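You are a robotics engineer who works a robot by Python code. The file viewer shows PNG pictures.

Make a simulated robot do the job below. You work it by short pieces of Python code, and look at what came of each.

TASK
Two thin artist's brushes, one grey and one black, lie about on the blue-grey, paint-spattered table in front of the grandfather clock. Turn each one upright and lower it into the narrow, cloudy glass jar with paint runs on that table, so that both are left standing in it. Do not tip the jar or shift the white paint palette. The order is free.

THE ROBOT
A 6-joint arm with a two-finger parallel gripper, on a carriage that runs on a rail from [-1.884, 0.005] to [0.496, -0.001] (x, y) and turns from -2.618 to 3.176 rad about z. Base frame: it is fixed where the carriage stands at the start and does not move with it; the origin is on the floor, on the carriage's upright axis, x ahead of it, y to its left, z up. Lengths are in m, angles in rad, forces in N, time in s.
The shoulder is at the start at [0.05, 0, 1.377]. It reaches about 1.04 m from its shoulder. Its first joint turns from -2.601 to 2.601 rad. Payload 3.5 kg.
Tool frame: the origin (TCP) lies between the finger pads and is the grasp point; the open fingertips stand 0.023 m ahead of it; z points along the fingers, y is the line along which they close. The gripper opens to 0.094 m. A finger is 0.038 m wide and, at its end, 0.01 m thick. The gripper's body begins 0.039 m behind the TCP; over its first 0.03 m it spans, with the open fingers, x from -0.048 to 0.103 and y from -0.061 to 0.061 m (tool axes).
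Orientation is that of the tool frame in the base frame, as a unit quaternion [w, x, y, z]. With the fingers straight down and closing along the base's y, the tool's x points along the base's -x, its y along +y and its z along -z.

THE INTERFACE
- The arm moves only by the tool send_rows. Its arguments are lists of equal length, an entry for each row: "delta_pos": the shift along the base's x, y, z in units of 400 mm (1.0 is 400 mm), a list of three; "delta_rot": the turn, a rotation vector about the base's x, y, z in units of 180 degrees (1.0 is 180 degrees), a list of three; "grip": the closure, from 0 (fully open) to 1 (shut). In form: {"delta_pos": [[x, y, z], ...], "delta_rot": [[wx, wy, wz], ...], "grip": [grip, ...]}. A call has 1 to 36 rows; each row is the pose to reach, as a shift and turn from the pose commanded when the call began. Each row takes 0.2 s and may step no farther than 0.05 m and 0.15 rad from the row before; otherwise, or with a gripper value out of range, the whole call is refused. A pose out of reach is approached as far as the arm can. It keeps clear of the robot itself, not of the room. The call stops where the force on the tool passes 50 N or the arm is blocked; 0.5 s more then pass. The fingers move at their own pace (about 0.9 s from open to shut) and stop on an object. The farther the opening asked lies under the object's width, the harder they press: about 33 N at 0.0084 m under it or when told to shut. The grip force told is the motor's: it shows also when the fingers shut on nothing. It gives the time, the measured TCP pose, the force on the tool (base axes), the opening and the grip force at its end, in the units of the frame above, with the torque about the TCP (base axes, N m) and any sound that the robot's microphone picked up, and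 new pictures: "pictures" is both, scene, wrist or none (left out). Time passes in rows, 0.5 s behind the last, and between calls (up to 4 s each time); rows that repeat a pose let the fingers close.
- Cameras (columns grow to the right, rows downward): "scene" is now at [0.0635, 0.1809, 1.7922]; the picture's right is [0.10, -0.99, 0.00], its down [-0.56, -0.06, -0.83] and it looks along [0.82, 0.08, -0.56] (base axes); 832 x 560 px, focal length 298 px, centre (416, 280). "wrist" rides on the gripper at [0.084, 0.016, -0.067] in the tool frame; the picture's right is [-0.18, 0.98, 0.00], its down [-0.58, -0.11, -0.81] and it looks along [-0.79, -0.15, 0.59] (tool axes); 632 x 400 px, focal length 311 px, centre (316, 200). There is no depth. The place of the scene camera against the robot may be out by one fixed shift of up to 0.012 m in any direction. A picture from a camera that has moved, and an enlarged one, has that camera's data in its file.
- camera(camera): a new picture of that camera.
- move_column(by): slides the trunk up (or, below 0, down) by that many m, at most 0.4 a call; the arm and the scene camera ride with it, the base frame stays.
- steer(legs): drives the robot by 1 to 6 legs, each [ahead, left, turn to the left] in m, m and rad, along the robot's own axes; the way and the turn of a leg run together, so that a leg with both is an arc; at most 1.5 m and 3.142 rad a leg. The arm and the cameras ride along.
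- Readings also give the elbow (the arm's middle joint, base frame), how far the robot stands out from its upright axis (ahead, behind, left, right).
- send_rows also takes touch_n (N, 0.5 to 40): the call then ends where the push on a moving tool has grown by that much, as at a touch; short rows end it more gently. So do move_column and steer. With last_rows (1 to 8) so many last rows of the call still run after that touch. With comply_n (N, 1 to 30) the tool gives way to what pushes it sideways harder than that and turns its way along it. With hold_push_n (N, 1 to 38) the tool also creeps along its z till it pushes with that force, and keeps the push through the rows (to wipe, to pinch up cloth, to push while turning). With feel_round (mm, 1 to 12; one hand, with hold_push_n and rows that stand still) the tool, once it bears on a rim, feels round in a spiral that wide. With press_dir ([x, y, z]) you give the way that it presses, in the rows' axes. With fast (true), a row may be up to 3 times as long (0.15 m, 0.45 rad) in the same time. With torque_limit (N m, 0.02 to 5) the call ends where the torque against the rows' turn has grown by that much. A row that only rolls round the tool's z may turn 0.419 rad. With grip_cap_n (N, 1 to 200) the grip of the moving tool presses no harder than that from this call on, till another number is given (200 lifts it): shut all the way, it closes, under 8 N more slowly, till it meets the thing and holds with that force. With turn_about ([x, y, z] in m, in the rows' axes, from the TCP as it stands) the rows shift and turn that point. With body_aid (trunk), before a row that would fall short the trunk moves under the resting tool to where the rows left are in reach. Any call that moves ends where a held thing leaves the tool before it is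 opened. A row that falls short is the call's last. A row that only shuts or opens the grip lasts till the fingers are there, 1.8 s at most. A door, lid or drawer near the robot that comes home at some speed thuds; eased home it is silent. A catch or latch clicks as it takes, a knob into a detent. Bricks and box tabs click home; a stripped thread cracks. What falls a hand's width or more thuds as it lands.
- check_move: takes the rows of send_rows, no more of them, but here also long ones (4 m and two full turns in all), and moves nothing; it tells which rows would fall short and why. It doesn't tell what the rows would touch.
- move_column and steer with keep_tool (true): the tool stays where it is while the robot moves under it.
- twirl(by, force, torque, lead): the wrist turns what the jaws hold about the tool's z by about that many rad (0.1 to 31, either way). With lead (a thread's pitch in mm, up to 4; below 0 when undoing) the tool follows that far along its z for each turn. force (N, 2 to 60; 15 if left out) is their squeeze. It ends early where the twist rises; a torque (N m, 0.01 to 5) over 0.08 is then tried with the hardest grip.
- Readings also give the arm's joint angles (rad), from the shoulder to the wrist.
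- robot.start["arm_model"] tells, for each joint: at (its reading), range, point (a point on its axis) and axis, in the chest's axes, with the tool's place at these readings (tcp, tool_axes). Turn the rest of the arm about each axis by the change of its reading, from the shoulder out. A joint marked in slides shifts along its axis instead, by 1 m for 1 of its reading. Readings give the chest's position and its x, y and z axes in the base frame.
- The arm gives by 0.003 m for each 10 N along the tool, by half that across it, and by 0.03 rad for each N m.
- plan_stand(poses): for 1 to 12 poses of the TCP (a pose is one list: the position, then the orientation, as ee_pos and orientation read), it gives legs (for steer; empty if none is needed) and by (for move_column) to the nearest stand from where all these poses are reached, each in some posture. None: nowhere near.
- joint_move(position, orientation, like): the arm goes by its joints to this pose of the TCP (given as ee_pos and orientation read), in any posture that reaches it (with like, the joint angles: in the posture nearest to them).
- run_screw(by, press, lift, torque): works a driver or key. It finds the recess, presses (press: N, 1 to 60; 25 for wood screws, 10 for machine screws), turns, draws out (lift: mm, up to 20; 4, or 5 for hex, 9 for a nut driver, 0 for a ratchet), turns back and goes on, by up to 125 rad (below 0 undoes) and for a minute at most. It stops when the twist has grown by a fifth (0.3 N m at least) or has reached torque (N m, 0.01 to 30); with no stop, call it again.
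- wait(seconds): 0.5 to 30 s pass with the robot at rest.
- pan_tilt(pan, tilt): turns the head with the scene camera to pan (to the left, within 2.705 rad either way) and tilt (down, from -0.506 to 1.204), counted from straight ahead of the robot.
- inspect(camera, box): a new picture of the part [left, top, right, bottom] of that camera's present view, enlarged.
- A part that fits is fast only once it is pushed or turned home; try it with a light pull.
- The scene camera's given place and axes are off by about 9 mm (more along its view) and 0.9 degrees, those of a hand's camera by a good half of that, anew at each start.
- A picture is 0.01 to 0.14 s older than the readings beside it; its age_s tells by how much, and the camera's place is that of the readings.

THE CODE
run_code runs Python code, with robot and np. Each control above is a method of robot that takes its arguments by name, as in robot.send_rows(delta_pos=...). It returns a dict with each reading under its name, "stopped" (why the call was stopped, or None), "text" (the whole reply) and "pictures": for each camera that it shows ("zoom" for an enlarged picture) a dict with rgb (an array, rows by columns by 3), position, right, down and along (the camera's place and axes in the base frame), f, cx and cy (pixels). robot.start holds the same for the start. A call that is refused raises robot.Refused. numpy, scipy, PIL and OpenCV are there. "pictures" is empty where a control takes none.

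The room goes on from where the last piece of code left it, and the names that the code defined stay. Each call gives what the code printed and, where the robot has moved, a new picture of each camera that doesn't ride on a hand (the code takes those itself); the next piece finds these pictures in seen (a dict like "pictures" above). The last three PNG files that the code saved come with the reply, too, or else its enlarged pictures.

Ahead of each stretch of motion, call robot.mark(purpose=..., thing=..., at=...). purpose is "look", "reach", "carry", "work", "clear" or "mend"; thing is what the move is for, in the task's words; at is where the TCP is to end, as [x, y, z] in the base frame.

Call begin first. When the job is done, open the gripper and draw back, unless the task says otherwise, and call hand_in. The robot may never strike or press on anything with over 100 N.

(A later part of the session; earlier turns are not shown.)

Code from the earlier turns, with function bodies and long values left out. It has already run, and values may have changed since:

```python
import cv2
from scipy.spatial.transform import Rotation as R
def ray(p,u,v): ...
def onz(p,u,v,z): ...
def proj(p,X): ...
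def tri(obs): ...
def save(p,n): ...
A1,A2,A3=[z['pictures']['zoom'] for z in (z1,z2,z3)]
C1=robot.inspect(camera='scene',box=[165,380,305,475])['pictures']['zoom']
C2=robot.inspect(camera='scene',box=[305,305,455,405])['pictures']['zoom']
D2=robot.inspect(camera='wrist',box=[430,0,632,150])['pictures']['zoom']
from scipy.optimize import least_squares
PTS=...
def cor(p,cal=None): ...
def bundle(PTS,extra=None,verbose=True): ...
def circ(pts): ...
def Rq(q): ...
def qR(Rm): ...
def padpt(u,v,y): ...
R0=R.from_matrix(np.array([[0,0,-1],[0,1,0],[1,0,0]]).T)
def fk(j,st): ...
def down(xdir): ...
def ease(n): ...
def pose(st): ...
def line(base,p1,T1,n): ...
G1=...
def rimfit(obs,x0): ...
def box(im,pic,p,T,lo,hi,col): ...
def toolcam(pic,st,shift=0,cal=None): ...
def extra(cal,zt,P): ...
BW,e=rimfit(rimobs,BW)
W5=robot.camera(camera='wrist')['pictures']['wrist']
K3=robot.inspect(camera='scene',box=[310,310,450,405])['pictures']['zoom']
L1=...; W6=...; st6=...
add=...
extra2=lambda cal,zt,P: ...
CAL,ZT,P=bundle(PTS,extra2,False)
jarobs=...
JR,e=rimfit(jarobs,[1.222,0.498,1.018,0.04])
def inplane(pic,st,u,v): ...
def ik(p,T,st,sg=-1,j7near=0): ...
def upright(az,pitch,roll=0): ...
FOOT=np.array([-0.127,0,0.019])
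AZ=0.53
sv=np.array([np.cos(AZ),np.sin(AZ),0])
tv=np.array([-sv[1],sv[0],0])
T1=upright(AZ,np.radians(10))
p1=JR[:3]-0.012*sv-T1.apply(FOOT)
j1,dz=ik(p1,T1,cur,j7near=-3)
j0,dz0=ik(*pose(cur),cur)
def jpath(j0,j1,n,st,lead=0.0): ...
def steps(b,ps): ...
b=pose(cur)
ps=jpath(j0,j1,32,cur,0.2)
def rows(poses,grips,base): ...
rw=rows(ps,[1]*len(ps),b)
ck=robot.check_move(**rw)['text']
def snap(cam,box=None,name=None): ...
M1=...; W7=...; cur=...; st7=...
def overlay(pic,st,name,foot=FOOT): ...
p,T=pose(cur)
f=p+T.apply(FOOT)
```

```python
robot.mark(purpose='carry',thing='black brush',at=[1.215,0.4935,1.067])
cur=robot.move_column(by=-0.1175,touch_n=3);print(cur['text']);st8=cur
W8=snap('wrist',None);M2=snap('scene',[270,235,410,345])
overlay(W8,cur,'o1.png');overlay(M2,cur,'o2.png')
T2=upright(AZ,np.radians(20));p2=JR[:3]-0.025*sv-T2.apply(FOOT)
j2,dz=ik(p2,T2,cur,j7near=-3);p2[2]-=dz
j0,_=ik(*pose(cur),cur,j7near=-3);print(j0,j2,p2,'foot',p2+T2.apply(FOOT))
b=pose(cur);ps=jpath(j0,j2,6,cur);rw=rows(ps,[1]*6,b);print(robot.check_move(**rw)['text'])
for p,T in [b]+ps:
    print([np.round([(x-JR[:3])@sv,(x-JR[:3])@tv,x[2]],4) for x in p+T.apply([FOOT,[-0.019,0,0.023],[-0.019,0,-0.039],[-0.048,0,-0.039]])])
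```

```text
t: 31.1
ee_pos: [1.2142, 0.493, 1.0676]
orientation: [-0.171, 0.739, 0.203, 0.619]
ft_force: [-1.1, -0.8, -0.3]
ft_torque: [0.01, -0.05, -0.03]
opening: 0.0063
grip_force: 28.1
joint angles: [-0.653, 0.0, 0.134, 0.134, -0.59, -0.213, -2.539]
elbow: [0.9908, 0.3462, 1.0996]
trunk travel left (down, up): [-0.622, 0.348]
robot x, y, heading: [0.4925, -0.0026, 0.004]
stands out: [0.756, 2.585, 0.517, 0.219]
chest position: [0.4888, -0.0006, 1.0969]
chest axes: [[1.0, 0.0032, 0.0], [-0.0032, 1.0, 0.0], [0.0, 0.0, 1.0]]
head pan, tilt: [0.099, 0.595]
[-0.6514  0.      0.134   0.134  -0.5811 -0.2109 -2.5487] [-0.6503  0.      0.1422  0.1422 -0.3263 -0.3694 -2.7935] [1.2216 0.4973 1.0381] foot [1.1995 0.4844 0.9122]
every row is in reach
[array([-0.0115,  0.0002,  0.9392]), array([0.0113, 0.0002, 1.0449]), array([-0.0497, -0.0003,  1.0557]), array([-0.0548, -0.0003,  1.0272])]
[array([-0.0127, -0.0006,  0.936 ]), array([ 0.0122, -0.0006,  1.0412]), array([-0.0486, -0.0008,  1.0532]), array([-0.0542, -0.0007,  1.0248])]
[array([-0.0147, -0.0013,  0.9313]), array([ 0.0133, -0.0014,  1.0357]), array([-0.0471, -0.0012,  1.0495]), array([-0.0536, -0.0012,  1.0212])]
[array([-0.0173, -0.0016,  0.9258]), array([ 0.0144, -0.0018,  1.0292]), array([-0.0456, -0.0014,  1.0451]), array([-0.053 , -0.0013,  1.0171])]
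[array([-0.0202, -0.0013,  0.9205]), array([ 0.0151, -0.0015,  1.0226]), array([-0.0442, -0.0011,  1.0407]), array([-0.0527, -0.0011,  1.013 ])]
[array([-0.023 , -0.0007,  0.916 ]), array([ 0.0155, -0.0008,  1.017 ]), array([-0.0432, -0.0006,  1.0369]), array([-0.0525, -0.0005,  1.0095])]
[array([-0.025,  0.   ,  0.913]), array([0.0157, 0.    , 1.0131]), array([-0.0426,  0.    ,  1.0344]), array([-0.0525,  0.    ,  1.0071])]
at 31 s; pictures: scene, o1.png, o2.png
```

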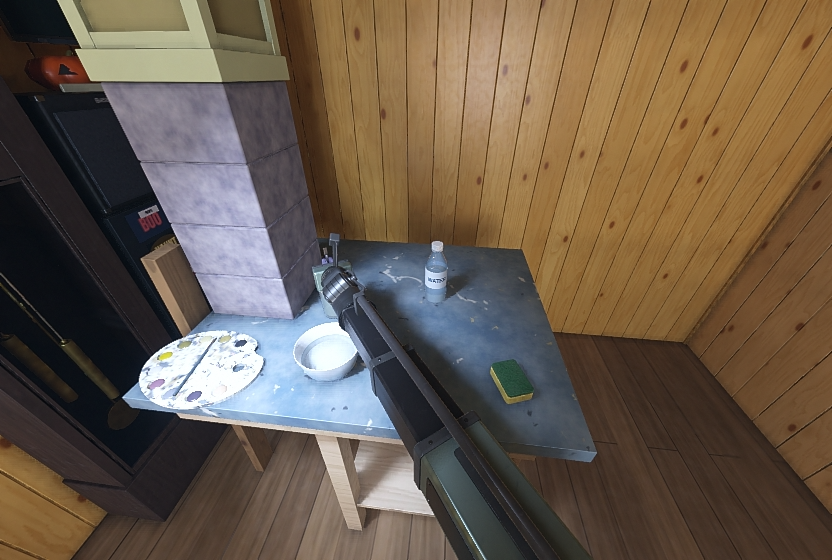

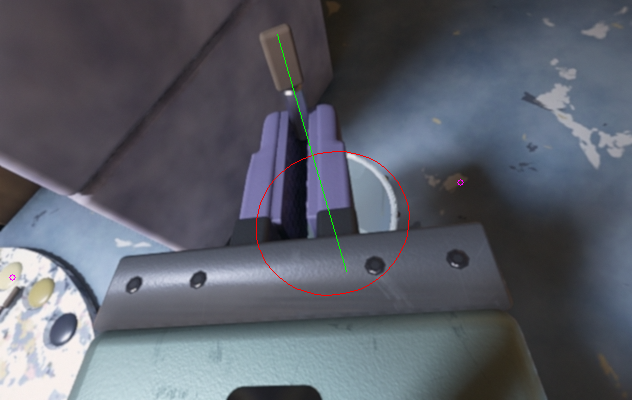

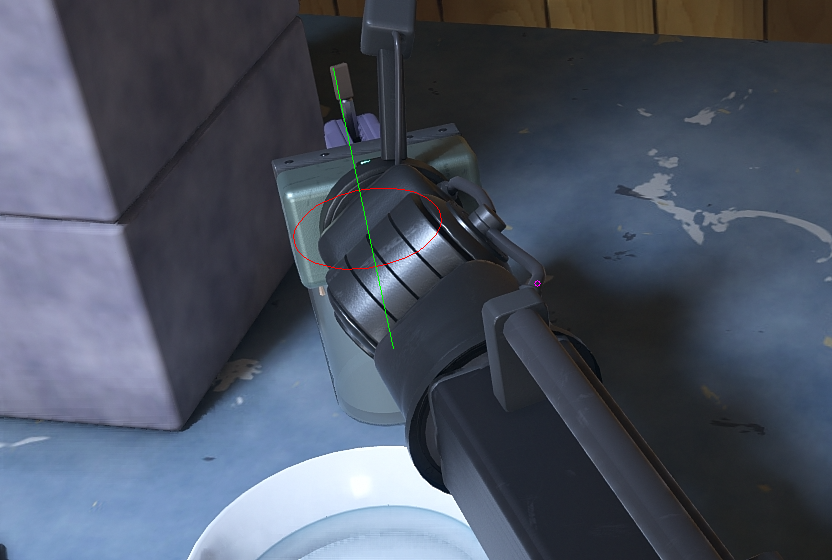

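```python
def jarfix(obs):
    s=least_squares(lambda x:[np.linalg.norm(onz(cor(p),u,v,JR[2])[:2]-x)-JR[3] for p,u,v in obs],JR[:2]);return np.r_[s.x,JR[2]],s.fun
JW,e=jarfix([(W8,398,215),(W8,352,153),(W8,383,171)]);print(JW,e,(JW-JR[:3])@sv,(JW-JR[:3])@tv)
p2=JW-0.025*sv-0.003*tv-T2.apply(FOOT)
j2,dz=ik(p2,T2,cur,j7near=-3);p2[2]-=dz
ps=jpath(j0,j2,6,cur);rw=rows(ps,[1]*6,b);ck=robot.check_move(**rw)['text'];print(ck)
if 'short' not in ck and np.linalg.norm(JW-JR[:3])<0.009:
    robot.mark(purpose='carry',thing='black brush',at=p2.tolist())
    cur=robot.send_rows(**rw,touch_n=2.5);print(cur['text']);st9=cur
    W9=snap('wrist',None);M3=snap('scene',[270,235,410,345])
    overlay(W9,cur,'o1.png');save(M3,'o2.png')
```

```text
[1.2207 0.5022 1.0196] [-0.0003 -0.0004  0.0006] 0.0022739326927976333 0.004651758676789239
every row is in reach
t: 32.9
ee_pos: [1.2239, 0.5002, 1.0391]
orientation: [-0.149, 0.792, 0.215, 0.552]
ft_force: [0.9, -0.2, -0.1]
ft_torque: [-0.04, 0.0, 0.02]
opening: 0.0063
grip_force: 28.0
joint angles: [-0.654, 0.0, 0.143, 0.143, -0.337, -0.374, -2.782]
elbow: [1.0051, 0.3579, 1.1012]
joints allow a turn about the tool's z of: [5.76, -0.175]
trunk travel left (down, up): [-0.622, 0.348]
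robot x, y, heading: [0.4925, -0.0026, 0.004]
stands out: [0.766, 2.585, 0.527, 0.218]
chest position: [0.4887, -0.0005, 1.0969]
chest axes: [[1.0, 0.0032, 0.0], [-0.0032, 1.0, 0.0], [0.0, 0.0, 1.0]]
head pan, tilt: [0.099, 0.595]
at 33 s; pictures: scene, o1.png, o2.png
```

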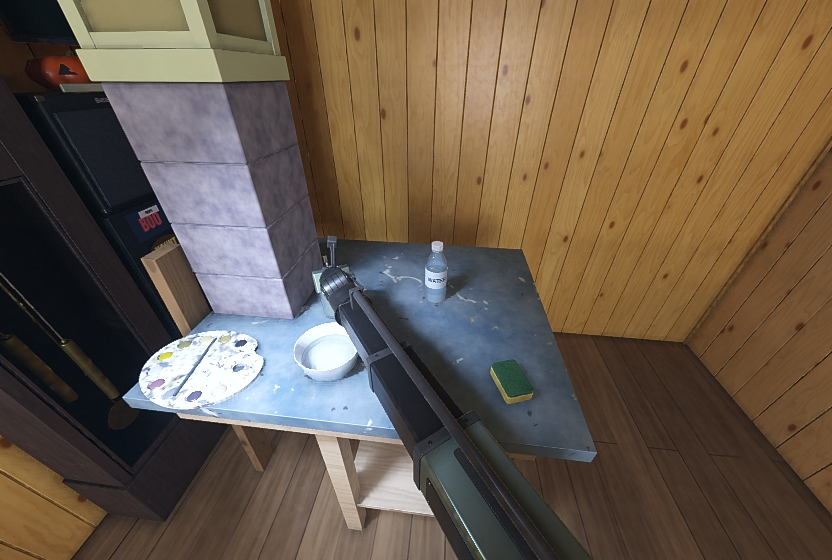

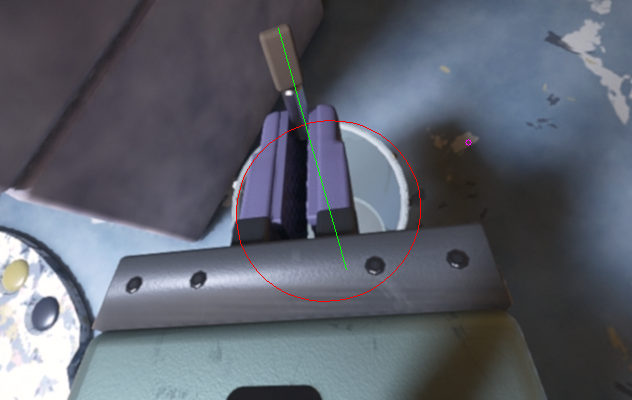

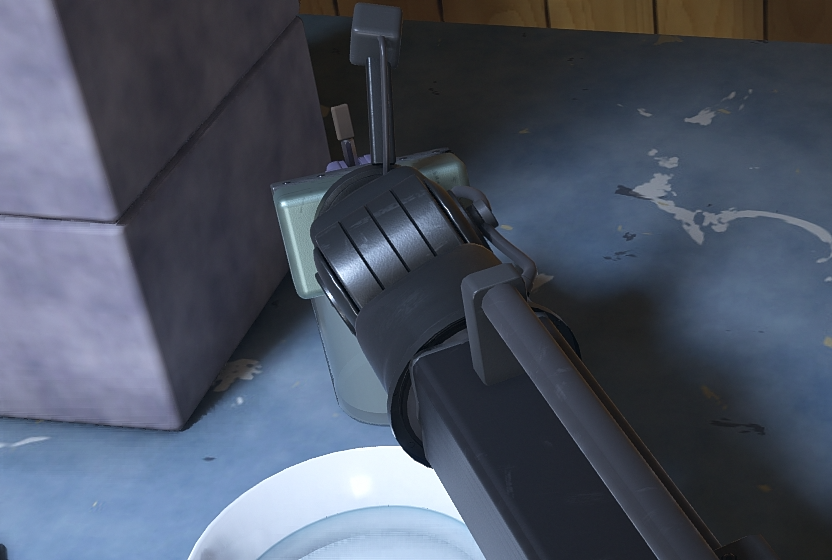

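```python
robot.mark(purpose='clear',thing='black brush',at=[1.224,0.500,1.134])
cur=robot.send_rows(delta_pos=[[0,0,0]],delta_rot=[[0,0,0]],grip=[1-0.017/0.094],pictures='wrist');print(cur['text'])
save(cur['pictures']['wrist'],'w10a.png')
if cur['opening']>0.013:
    cur=robot.move_column(by=0.095);print(cur['text']);st10=cur
    W10=snap('wrist',None,'w10.png');M4=snap('scene',[265,230,425,360],'m4.png')
```

```text
t: 33.5
ee_pos: [1.2239, 0.5002, 1.039]
orientation: [-0.149, 0.792, 0.215, 0.552]
ft_force: [0.2, -0.8, 0.7]
mean force: [-0.19, 0.01, -0.15]
ft_torque: [0.0, 0.01, -0.02]
opening: 0.0176
grip_force: 0.1
joint angles: [-0.654, 0.0, 0.143, 0.143, -0.337, -0.374, -2.782]
elbow: [1.0051, 0.3579, 1.1012]
joints allow a turn about the tool's z of: [5.76, -0.175]
trunk travel left (down, up): [-0.622, 0.348]
robot x, y, heading: [0.4925, -0.0026, 0.004]
stands out: [0.768, 2.585, 0.53, 0.218]
chest position: [0.4888, -0.0006, 1.0969]
chest axes: [[1.0, 0.0032, 0.0], [-0.0032, 1.0, 0.0], [0.0, 0.0, 1.0]]
head pan, tilt: [0.099, 0.595]
t: 35.3
ee_pos: [1.2226, 0.5014, 1.1336]
orientation: [-0.149, 0.792, 0.215, 0.552]
ft_force: [-0.1, 0.4, 0.7]
ft_torque: [0.02, 0.02, 0.03]
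opening: 0.0176
grip_force: 0.0
joint angles: [-0.654, 0.0, 0.143, 0.143, -0.339, -0.374, -2.782]
elbow: [1.0017, 0.3568, 1.1952]
trunk travel left (down, up): [-0.717, 0.253]
robot x, y, heading: [0.4925, -0.0026, 0.004]
stands out: [0.768, 2.585, 0.53, 0.218]
chest position: [0.4885, -0.0005, 1.1928]
chest axes: [[1.0, 0.0032, 0.0], [-0.0032, 1.0, 0.0], [0.0, 0.0, 1.0]]
head pan, tilt: [0.099, 0.595]
at 35 s; pictures: scene, w10a.png, w10.png, m4.png
```

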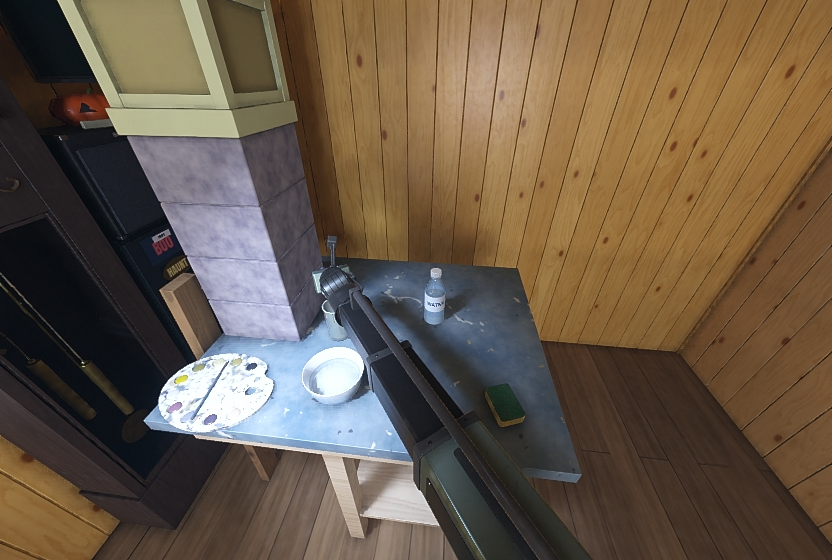

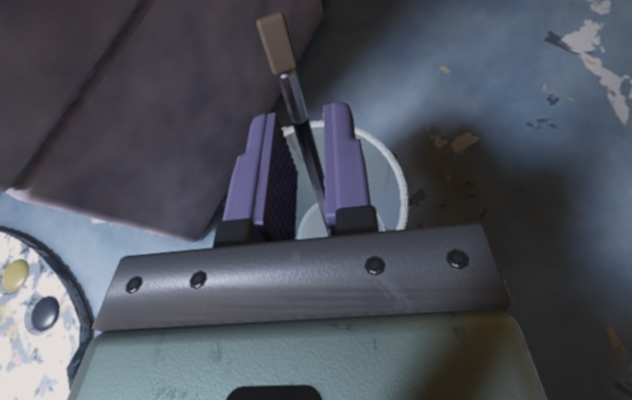

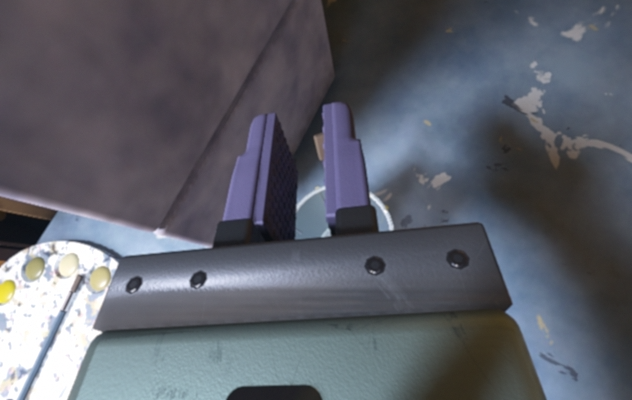

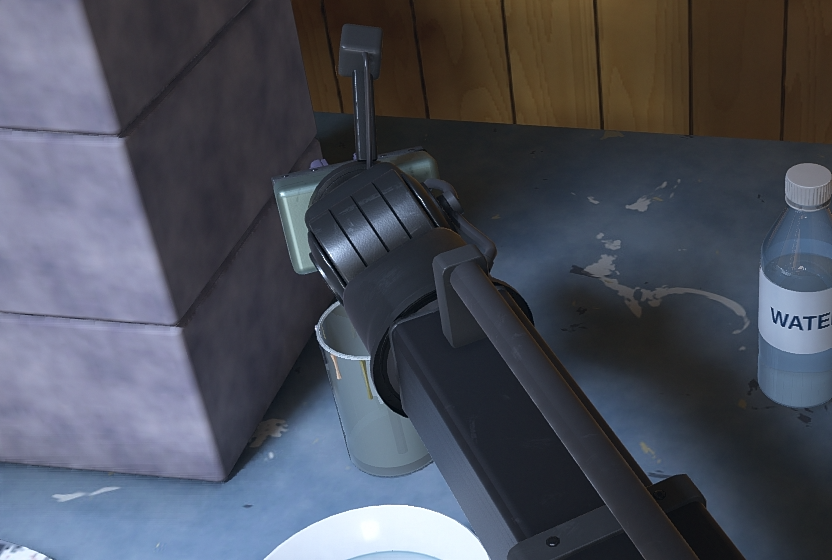

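```python
N1=snap('scene',[145,345,285,440],'n1.png')
dg=P['greytip']-P['greyend'];print(P['greyend'],P['greyfer'],P['greytip'],np.linalg.norm(dg));dg[2]=0;dg/=np.linalg.norm(dg)
print(proj(cor(N1),np.array([P['greyend'],P['greyfer'],P['greytip']])))
G=P['greyend']+0.127*dg;Tg=down(dg)
print(robot.plan_stand(poses=[[float(G[0]),float(G[1]),1.021]+qR(Tg)])['text'])
for h in (0,0.4,0.6,0.8,1.0): print(h,np.linalg.norm(G[:2]-np.array([0.4885+0.05*np.cos(h),-0.0005+0.05*np.sin(h)])))
```

```text
[0.8822 0.7584 0.9114] [1.0181 0.7775 0.91  ] [1.0566 0.781  0.9141] 0.17588036294975562
[[280.503  436.1588]
 [451.2987 165.496 ]
 [492.0125  95.8584]]
legs: None
by: None
0 0.9063791530474467
0.4 0.8918729564360257
0.6 0.8870334536574024
0.8 0.8841234153394699
1.0 0.8832782383973595
at 35 s; pictures: scene, n1.png
```

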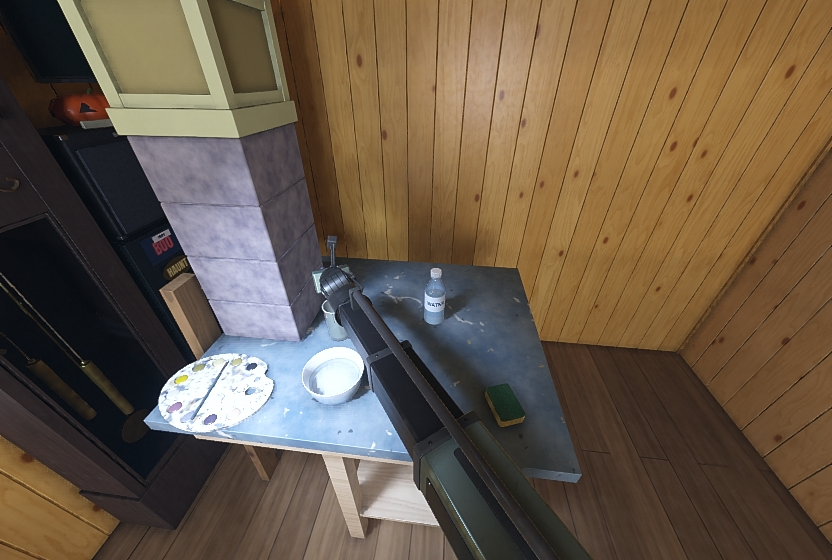

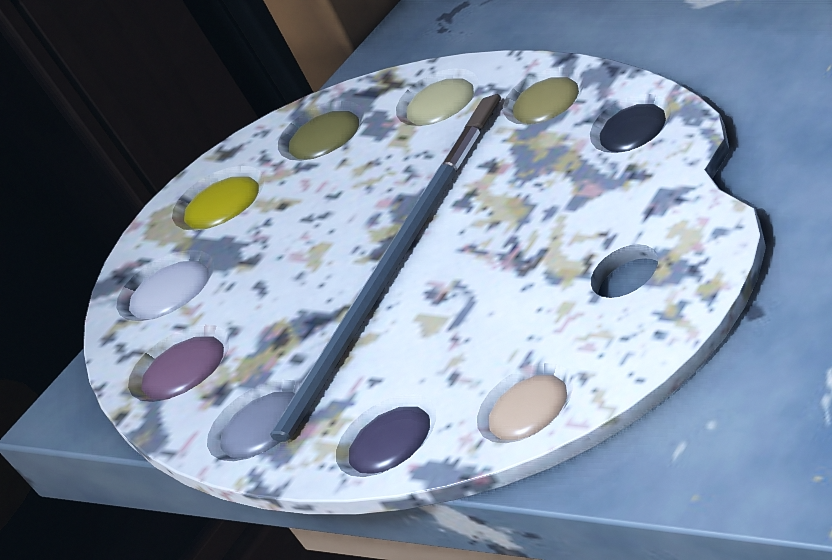

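```python
b=pose(cur);j0,_=ik(*b,cur,j7near=-3);print(j0)
for L in (0.86,0.875,0.88,0.885,0.89,0.895,0.91,0.93):
    j=np.array([-1.02,0,(L-0.4)/2,(L-0.4)/2,0,-np.pi/2,-2.25])
    ps=jpath(j0,j,14,cur);print(L,robot.check_move(**rows(ps,[0.6]*14,b))['text'][:200])
for d in (0.08,0.10,0.11,0.12):
    g=P['greyend']+d*dg;print(d,robot.plan_stand(poses=[[float(g[0]),float(g[1]),1.021]+qR(Tg)])['text'])
```

```text
[-0.654   0.      0.1441  0.1441 -0.3339 -0.3755 -2.7862]
0.86 every row is in reach
0.875 every row is in reach
0.88 would fall short: row 14 (row 14: joint 2, 3 at its end (1 is at the shoulder); short by 0.008 m and 0.035 rad; no clear posture reaches the last pose from here; with body_aid the robot looks for a pl
0.885 would fall short: row 13, 14 (row 13: joint 2, 3 at its end (1 is at the shoulder); short by 0.004 m and 0.017 rad; no clear posture reaches the last pose from here; with body_aid the robot looks for 
0.89 would fall short: row 13, 14 (row 13: joint 2, 3 at its end (1 is at the shoulder); short by 0.011 m and 0.035 rad; no clear posture reaches the last pose from here; with body_aid the robot looks for 
0.895 would fall short: row 13, 14 (row 13: joint 2, 3 at its end (1 is at the shoulder); short by 0.022 m and 0.07 rad; no clear posture reaches the last pose from here; with body_aid the robot looks for a
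0.91 would fall short: row 12, 13, 14 (row 12: joint 2, 3 at its end (1 is at the shoulder); short by 0.023 m and 0.07 rad; no clear posture reaches the last pose from here; with body_aid the robot looks f
0.93 would fall short: row 11, 12, 13, 14 (row 11: joint 2, 3 at its end (1 is at the shoulder); short by 0.025 m and 0.087 rad; no clear posture reaches the last pose from here; with body_aid the robot lo
0.08 legs: None
by: None
0.1 legs: None
by: None
0.11 legs: None
by: None
0.12 legs: None
by: None
at 35 s; pictures: scene
```

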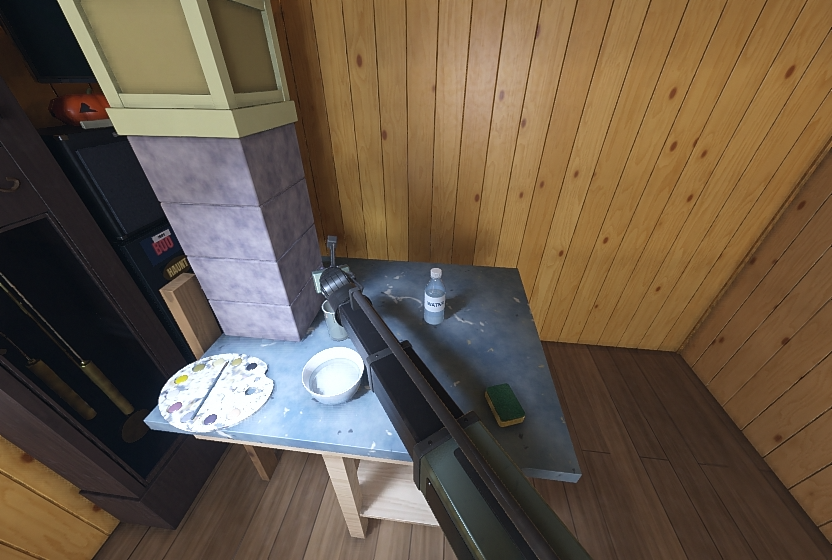

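```python
import itertools
def boxpts(lo,hi,n=4): return np.array(list(itertools.product(*[np.linspace(a,b,n) for a,b in zip(lo,hi)])))
HAND=np.vstack([boxpts([-0.019,-0.03,-0.04],[0.019,0.03,0.023]),boxpts([-0.048,-0.055,-0.11],[0.03,0.055,-0.039]),boxpts([0.065,-0.01,-0.11],[0.115,0.045,-0.05]),boxpts([-0.05,-0.055,-0.22],[0.05,0.055,-0.11])])
def clear(ps,foot=None):
    out=dict(pillar=9,jar=9,bowl=9,table=9,black=9)
    a=JW+0.03*sv;c=JW+0.058*sv+[0,0,0.05];BB=a+np.linspace(0,1,6)[:,None]*(c-a)
    for p,T in ps:
        H=HAND if foot is None else np.vstack([HAND,foot+np.linspace(0,0.176,12)[:,None]*[1,0,0]])
        X=p+T.apply(H)
        d=np.maximum(np.maximum(np.array([1.168,0.608])-X[:,:2],X[:,:2]-[1.43,0.875]),0)
        out['pillar']=min(out['pillar'],np.linalg.norm(d,axis=1).min())
        for n,cc,rr in (('jar',JW,0.041),('bowl',BW,0.08)):
            out[n]=min(out[n],np.hypot(np.maximum(np.linalg.norm(X[:,:2]-cc[:2],axis=1)-rr,0),np.maximum(X[:,2]-cc[2],0)).min())
        out['table']=min(out['table'],X[:,2].min()-0.9)
        out['black']=min(out['black'],np.linalg.norm(X[:,None]-BB,axis=2).min())
    return {k:round(float(v),3) for k,v in out.items()}
def jpath2(j0,j1,n,st,leads):
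    b=pose(st);off=b[0]-fk(j0,st)[0];out=[]
    for s in ease(n):
        p,T=fk(j0+(j1-j0)*(s+np.array(leads)*s*(1-s)),st);out.append((p+off*np.array([1-s,1-s,1]),T))
    return out
g=P['greyend']+0.05*dg;g[2]=1.021
j1,dz=ik(g,Tg,cur,j7near=-3);print(j1,dz)
for leads in ([0,0,-1,-1,0,0,0],[0,0,-1.5,-1.5,0,0.3,0],[0,0,-2,-2,0,0.3,0],[0.2,0,-2,-2,0,0.0,0]):
    ps=jpath2(j0,j1,16,cur,leads);print(leads,clear(ps),steps(b,ps))
ps=jpath2(j0,j1,16,cur,[0,0,-1.5,-1.5,0,0.3,0]);print(np.array([p for p,T in ps]))
```

```text
[-1.0928  0.      0.2302  0.2302  0.     -1.5708 -2.1745] 0.00019999999999975593
[0, 0, -1, -1, 0, 0, 0] {'pillar': 0.001, 'jar': 0.042, 'bowl': 0.093, 'table': 0.095, 'black': 0.056} (np.float64(0.032074112229660126), 0.10278014438449073)
[0, 0, -1.5, -1.5, 0, 0.3, 0] {'pillar': 0.024, 'jar': 0.038, 'bowl': 0.072, 'table': 0.096, 'black': 0.059} (np.float64(0.031002851955542473), 0.1060165294351943)
[0, 0, -2, -2, 0, 0.3, 0] {'pillar': 0.044, 'jar': 0.041, 'bowl': 0.06, 'table': 0.096, 'black': 0.061} (np.float64(0.0308875498524188), 0.1060165294351943)
[0.2, 0, -2, -2, 0, 0.0, 0] {'pillar': 0.034, 'jar': 0.05, 'bowl': 0.079, 'table': 0.095, 'black': 0.061} (np.float64(0.03094846625786832), 0.10267786998566489)
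[[1.2105 0.5066 1.1248]
 [1.1951 0.5135 1.1141]
 [1.1768 0.5221 1.102 ]
 [1.1564 0.5325 1.0893]
 [1.1344 0.5447 1.0767]
 [1.1115 0.5589 1.0649]
 [1.0882 0.5751 1.0542]
 [1.0652 0.5934 1.045 ]
 [1.043  0.6136 1.0375]
 [1.0218 0.6355 1.0317]
 [1.002  0.6586 1.0274]
 [0.9839 0.6824 1.0245]
 [0.9675 0.706  1.0227]
 [0.9532 0.7284 1.0217]
 [0.9412 0.7484 1.0213]
 [0.9318 0.7648 1.0212]]
at 35 s; pictures: none, as the robot has not moved
```

```python
ps=jpath2(j0,j1,15,cur,[0,0,-2.2,-2.2,0,0.4,0]);print(clear(ps),steps(b,ps))
g0=1-0.017/0.094;GOPEN=1-0.032/0.094
rw=rows(ps,g0+(GOPEN-g0)*np.clip(np.arange(1,16)/4,0,1),b);ck=robot.check_move(**rw)['text'];print(ck)
if 'short' not in ck:
    robot.mark(purpose='reach',thing='grey brush',at=[1.0,0.774,0.933])
    cur=robot.send_rows(**rw);print(cur['text']);st11=cur
    W11=snap('wrist',None,'w11.png');M5=snap('scene',[280,255,420,350],'m5.png')
```

```text
{'pillar': 0.053, 'jar': 0.043, 'bowl': 0.054, 'table': 0.096, 'black': 0.063} (np.float64(0.03346594062781163), 0.11547531241593798)
every row is in reach
t: 38.8
ee_pos: [0.9314, 0.7635, 1.0206]
orientation: [0.002, 0.998, 0.065, 0.002]
ft_force: [-0.2, 0.2, 0.0]
ft_torque: [0.01, 0.01, 0.02]
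opening: 0.0316
grip_force: 0.0
joint angles: [-1.096, 0.0, 0.23, 0.23, -0.007, -1.573, -2.171]
elbow: [0.887, 0.6762, 1.1945]
joints allow a turn about the tool's z of: [5.061, -0.698]
trunk travel left (down, up): [-0.717, 0.253]
robot x, y, heading: [0.4925, -0.0026, 0.004]
stands out: [0.561, 2.585, 0.815, 0.218]
chest position: [0.4884, -0.0004, 1.1929]
chest axes: [[1.0, 0.0032, 0.0], [-0.0032, 1.0, -0.0001], [0.0, 0.0001, 1.0]]
head pan, tilt: [0.099, 0.595]
at 39 s; pictures: scene, w11.png, m5.png
```

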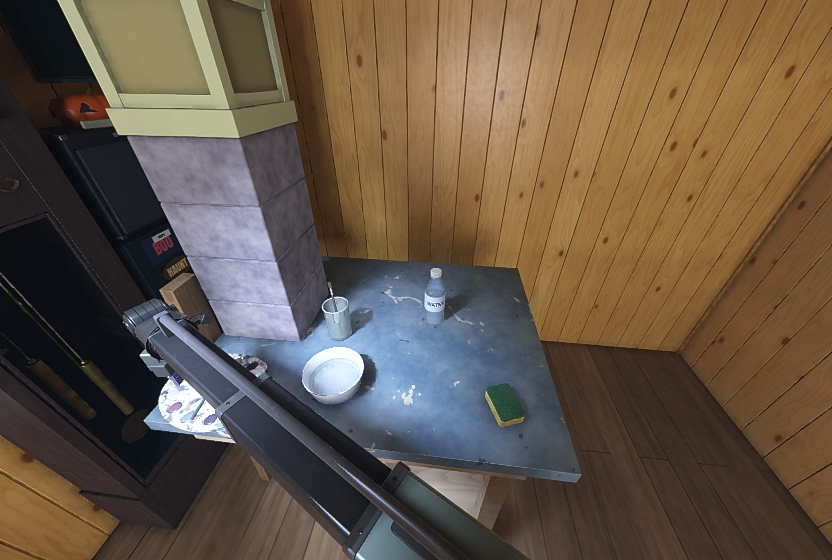

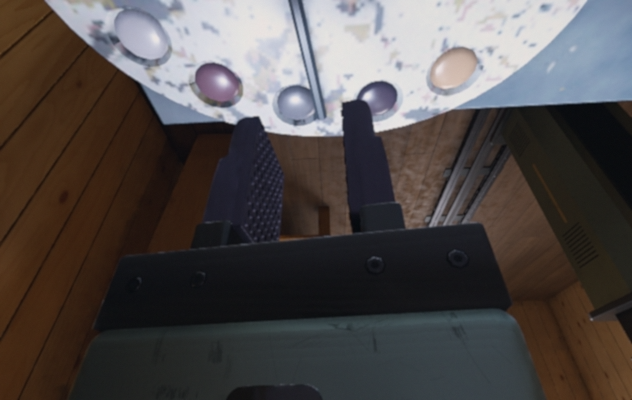

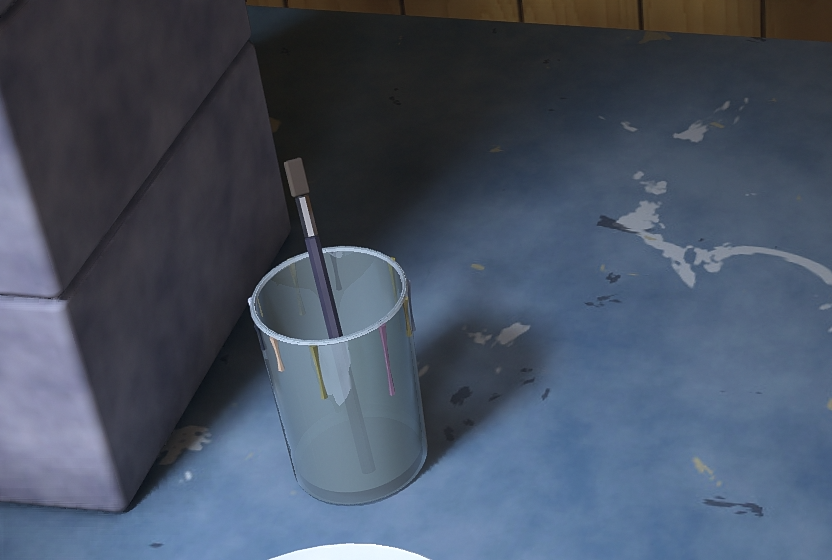

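```python
O1=snap('wrist',[100,0,500,160])
robot.mark(purpose='reach',thing='grey brush',at=[1.0,0.774,0.933])
cur=robot.steer(legs=[[0,0,0.85]],keep_tool=True);print(cur['text']);st12=cur
W12=snap('wrist',None,'w12.png');O2=snap('wrist',[100,0,500,160],'o2.png')
```

```text
t: 46.0
ee_pos: [0.9352, 0.7606, 1.0201]
orientation: [0.001, 0.998, 0.064, 0.0]
ft_force: [0.4, 0.9, 0.4]
ft_torque: [0.01, 0.01, -0.03]
opening: 0.0316
grip_force: 0.1
joint angles: [-0.206, 0.0, 0.216, 0.216, 0.0, -1.574, -2.215]
elbow: [0.886, 0.6765, 1.1924]
trunk travel left (down, up): [-0.718, 0.252]
robot x, y, heading: [0.4883, -0.0033, 0.846]
stands out: [0.945, 1.796, 2.023, 0.243]
chest position: [0.4885, -0.0006, 1.1929]
chest axes: [[0.6613, 0.7501, 0.0], [-0.7501, 0.6613, 0.0], [0.0, 0.0, 1.0]]
head pan, tilt: [0.099, 0.595]
at 46 s; pictures: scene, w12.png, o2.png
```

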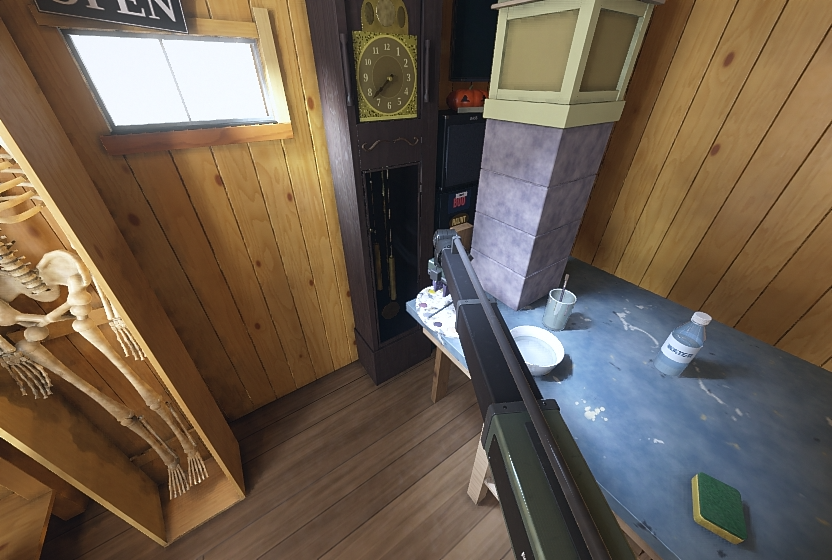

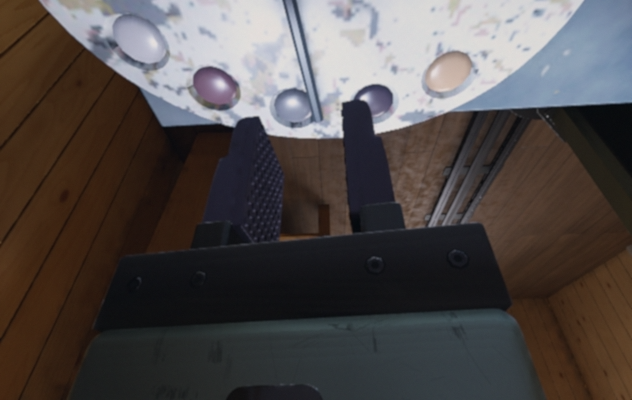

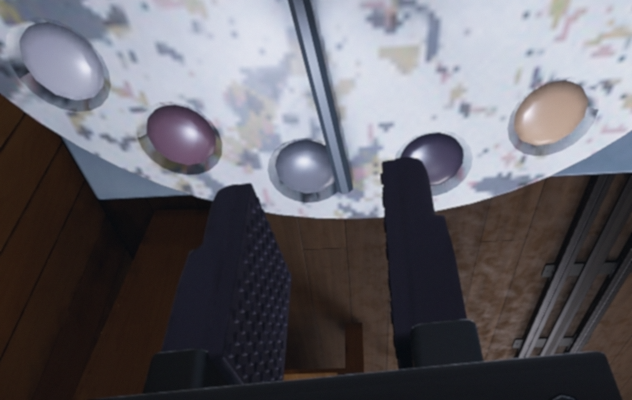

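```python
print('corner',onz(cor(O2),98,199,0.900),P['T_corner'])
print('tri end',tri([(cor(O2),343,191),(cor(N1),281,437),(cor(C1),328,445)]))
e0=onz(cor(O2),343,191,0.913);e1=onz(cor(O2),300,0,0.913);d2=(e1-e0)/np.linalg.norm(e1-e0);print(e0,e1,np.arctan2(d2[1],d2[0]),np.arctan2(dg[1],dg[0]))
dg2=(dg+d2)/np.linalg.norm(dg+d2)
G=e0+0.120*dg2
sh=np.array(cur['chest position'])+0.05*np.array(cur['chest axes'][0])
rad=G-sh;rad[2]=0;Lg=np.linalg.norm(rad);rad/=Lg
tilt=max(0,(Lg-0.872)/0.191);print(G,Lg,np.degrees(tilt))
Tg=R.from_rotvec(np.cross([0,0,-1],rad)*tilt)*down(dg2)
pg=G-Tg.apply([0,0,0.019]);b=pose(cur);pg[2]=b[0][2]
print(ik(pg,Tg,cur,j7near=-3),ik(*b,cur,j7near=-3))
ps=line(b,pg,Tg,5);print(clear(ps))
rw=rows(ps,[GOPEN]*5,b);ck=robot.check_move(**rw)['text'];print(ck)
```

```text
corner [0.8665 0.8874 0.9   ] [0.8708 0.8844 0.899 ]
tri end (array([0.8796, 0.7574, 0.9159]), [array([ 7.5, -6.7]), array([-7.6, -0.7]), array([-5.3,  1.9])])
[0.8736 0.7612 0.913 ] [0.9559 0.7707 0.913 ] 0.11526519092909197 0.12890747299001012
[0.9927 0.7758 0.913 ] 0.8762839089292458 1.2850780181371289
(array([-0.155 ,  0.    ,  0.236 ,  0.236 , -0.    , -1.5484, -2.2605]), np.float64(-0.000843260742581231)) (array([-0.2035,  0.    ,  0.2169,  0.2169, -0.0011, -1.5725, -2.2179]), np.float64(-0.00080034396525952))
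{'pillar': 0.057, 'jar': 0.23, 'bowl': 0.216, 'table': 0.096, 'black': 0.265}
every row is in reach
at 46 s; pictures: scene
```

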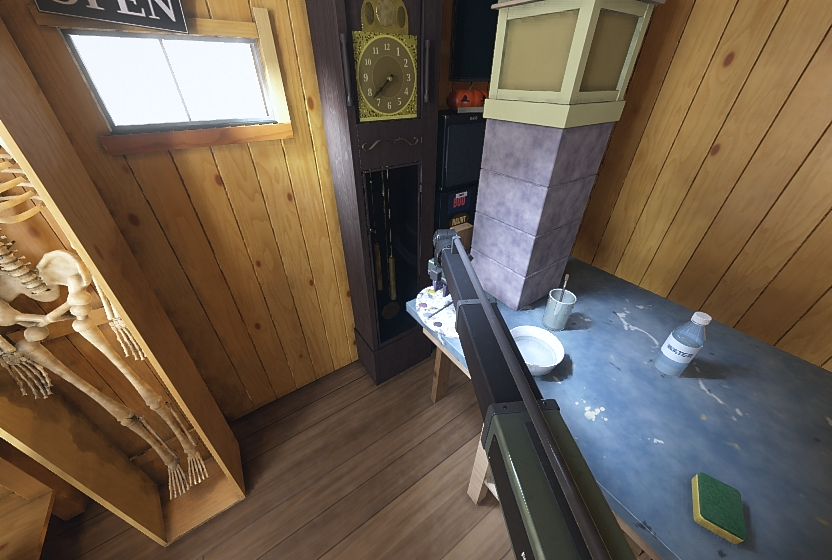

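```python
G=e0+0.125*dg2-0.001*np.array([0,1,0])
rad=G-sh;rad[2]=0;Lg=np.linalg.norm(rad);rad/=Lg
tilt=max(0,(Lg-0.8725)/0.191);print(G,Lg,np.degrees(tilt))
Tg=R.from_rotvec(np.cross([0,0,-1],rad)*tilt)*down(dg2)
pg=G-Tg.apply([0,0,0.019]);pg[2]=b[0][2]
ps=line(b,pg,Tg,4);rw=rows(ps,[GOPEN]*4,b);ck=robot.check_move(**rw)['text'];print(ck)
if 'short' not in ck:
    robot.mark(purpose='reach',thing='grey brush',at=[float(pg[0]),float(pg[1]),0.933])
    cur=robot.send_rows(**rw,pictures='wrist');print(cur['text']);st13=cur;W13=cur['pictures']['wrist'];W13['cam']=1;save(W13,'w13.png')
    cur=robot.move_column(by=-0.058);print(cur['text']);st14=cur
    W14=snap('wrist',None,'w14.png');Q1=snap('scene',[380,250,500,370],'q1.png')
```

```text
[0.9976 0.7754 0.913 ] 0.8786332252860486 1.8398320612225043
every row is in reach
t: 47.3
ee_pos: [0.9974, 0.7734, 1.0212]
orientation: [-0.011, 0.998, 0.06, 0.007]
ft_force: [-0.5, -0.5, -0.1]
ft_torque: [0.01, 0.01, 0.0]
opening: 0.0316
grip_force: 0.0
joint angles: [-0.152, 0.0, 0.236, 0.236, 0.0, -1.543, -2.264]
elbow: [0.9357, 0.6859, 1.1941]
joints allow a turn about the tool's z of: [5.236, -0.698]
trunk travel left (down, up): [-0.718, 0.252]
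robot x, y, heading: [0.4883, -0.0033, 0.846]
stands out: [0.994, 1.796, 2.023, 0.243]
chest position: [0.4884, -0.0006, 1.193]
chest axes: [[0.6613, 0.7502, 0.0001], [-0.7502, 0.6613, 0.0], [-0.0001, -0.0001, 1.0]]
head pan, tilt: [0.099, 0.595]
t: 48.3
ee_pos: [0.9966, 0.7742, 0.9618]
orientation: [-0.011, 0.998, 0.06, 0.009]
ft_force: [0.6, -0.1, -1.7]
ft_torque: [-0.02, 0.03, 0.01]
opening: 0.0316
grip_force: 0.1
joint angles: [-0.152, 0.0, 0.236, 0.236, -0.002, -1.543, -2.264]
elbow: [0.9368, 0.6874, 1.1344]
trunk travel left (down, up): [-0.66, 0.31]
robot x, y, heading: [0.4883, -0.0033, 0.846]
stands out: [0.994, 1.796, 2.023, 0.243]
chest position: [0.4902, -0.0016, 1.1339]
chest axes: [[0.6613, 0.7501, -0.0002], [-0.7501, 0.6613, -0.0001], [0.0001, 0.0002, 1.0]]
head pan, tilt: [0.099, 0.595]
at 48 s; pictures: scene, w13.png, w14.png, q1.png
```

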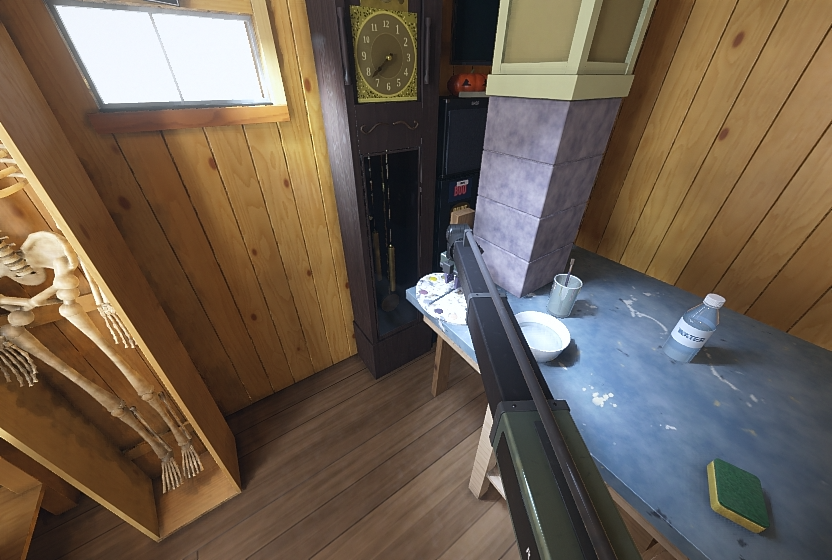

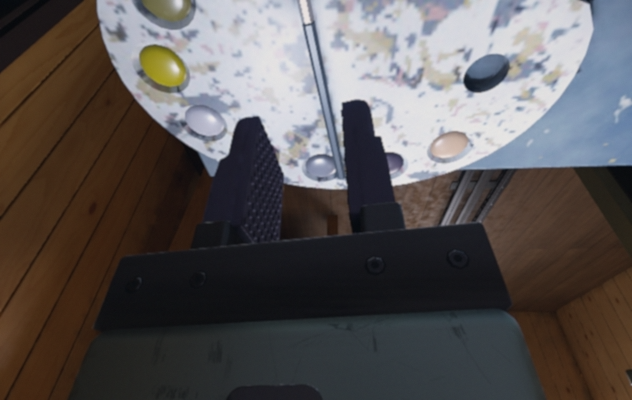

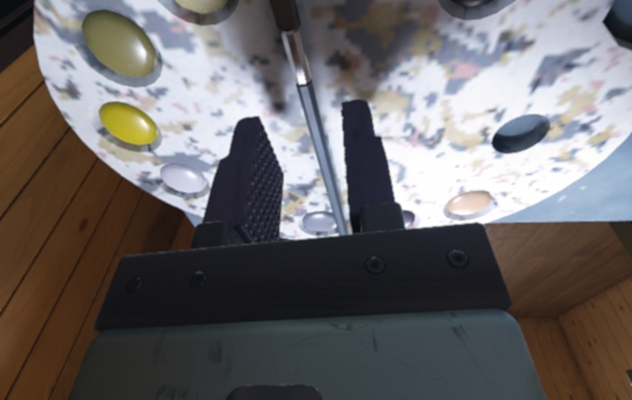

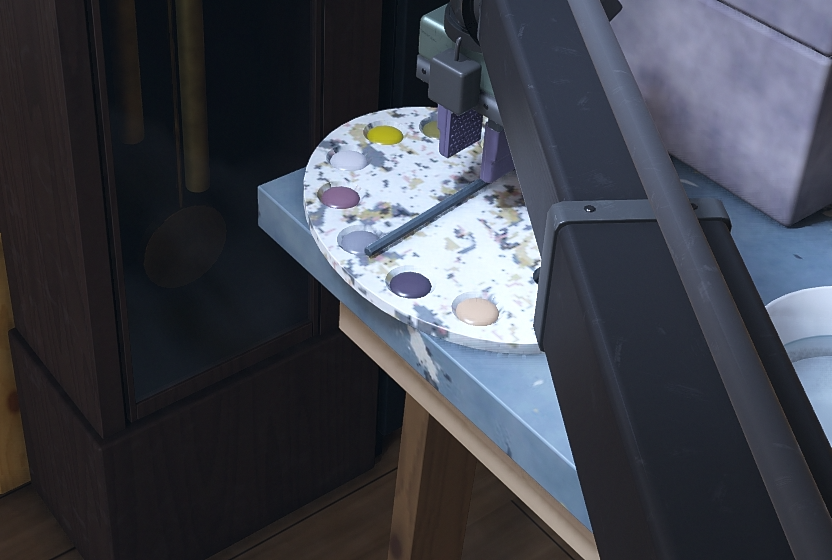

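```python
X,e=tri([(cor(W13),308,24),(cor(W14),304.5,84)]);print('junction',X,e)
print('yellow',tri([(cor(W13),162,65),(cor(W14),128,123)]),'hole',tri([(cor(W13),487,73),(cor(W14),521,133)]))
p,T=pose(cur)
for z in (0.912,0.915):
    print(z,[T.inv().apply(onz(cor(W14),u,v,z)-p) for u,v in [(304.5,84),(343,230),(291,32)]])
print('hole top',tri([(cor(N1),624,271),(cor(W13),487,73),(cor(W14),521,133),(cor(D2),298,98)]))
Q2=snap('scene',[425,305,475,340],'q2.png')
Q3=snap('wrist',[200,10,440,200],'q3.png')
print('lowest finger corner',(p+T.apply(boxpts([-0.019,-0.026,0.023],[0.019,0.026,0.023],2)))[:,2])
```

```text
junction [1.0115 0.7784 0.9182] [array([-0.5, -0.1]), array([0.5, 0.1])]
yellow (array([0.989 , 0.875 , 0.9105]), [array([-0.1, -0.1]), array([0.1, 0.1])]) hole (array([0.9686, 0.665 , 0.9067]), [array([-0.9,  0.5]), array([ 1.1, -0.5])])
0.912 [array([ 0.0106, -0.0027,  0.0501]), array([-0.1183, -0.0007,  0.0476]), array([ 0.034 , -0.0029,  0.0505])]
0.915 [array([ 0.0125, -0.0022,  0.0471]), array([-0.1134, -0.0003,  0.0446]), array([ 0.0353, -0.0024,  0.0476])]
hole top (array([0.9719, 0.6649, 0.9091]), [array([-5.6,  3. ]), array([ 2.1, -2.2]), array([ 5.7, -2.3]), array([ 4.7, -3.1])])
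lowest finger corner [0.939  0.939  0.9379 0.9379 0.9397 0.9397 0.9386 0.9386]
at 48 s; pictures: q2.png, q3.png
```

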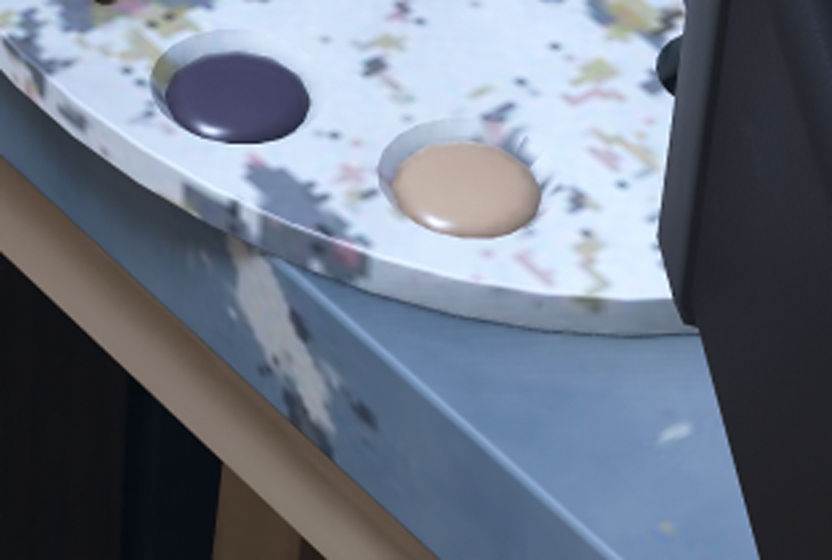

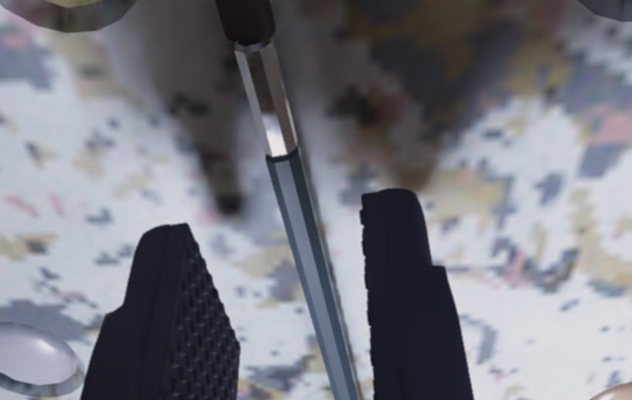

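```python
robot.mark(purpose='reach',thing='grey brush',at=[0.997,0.774,0.9345])
cur=robot.move_column(by=-0.0275,touch_n=2.5);print(cur['text']);st15=cur
W15=snap('wrist',None,'w15.png');Q4=snap('wrist',[200,10,440,200],'q4.png');Q5=snap('scene',[425,255,485,305],'q5.png')
```

```text
t: 50.5
ee_pos: [0.9971, 0.7749, 0.9359]
orientation: [-0.011, 0.998, 0.06, 0.009]
ft_force: [0.3, -0.3, -0.7]
ft_torque: [-0.02, 0.02, -0.01]
opening: 0.0316
grip_force: 0.0
joint angles: [-0.152, 0.0, 0.236, 0.236, -0.002, -1.543, -2.262]
elbow: [0.9398, 0.6867, 1.1081]
trunk travel left (down, up): [-0.632, 0.338]
robot x, y, heading: [0.4883, -0.0033, 0.846]
stands out: [0.994, 1.796, 2.023, 0.243]
chest position: [0.49, -0.0014, 1.1079]
chest axes: [[0.6613, 0.7501, 0.0], [-0.7501, 0.6613, 0.0], [0.0, 0.0, 1.0]]
head pan, tilt: [0.099, 0.595]
at 51 s; pictures: scene, w15.png, q4.png, q5.png
```

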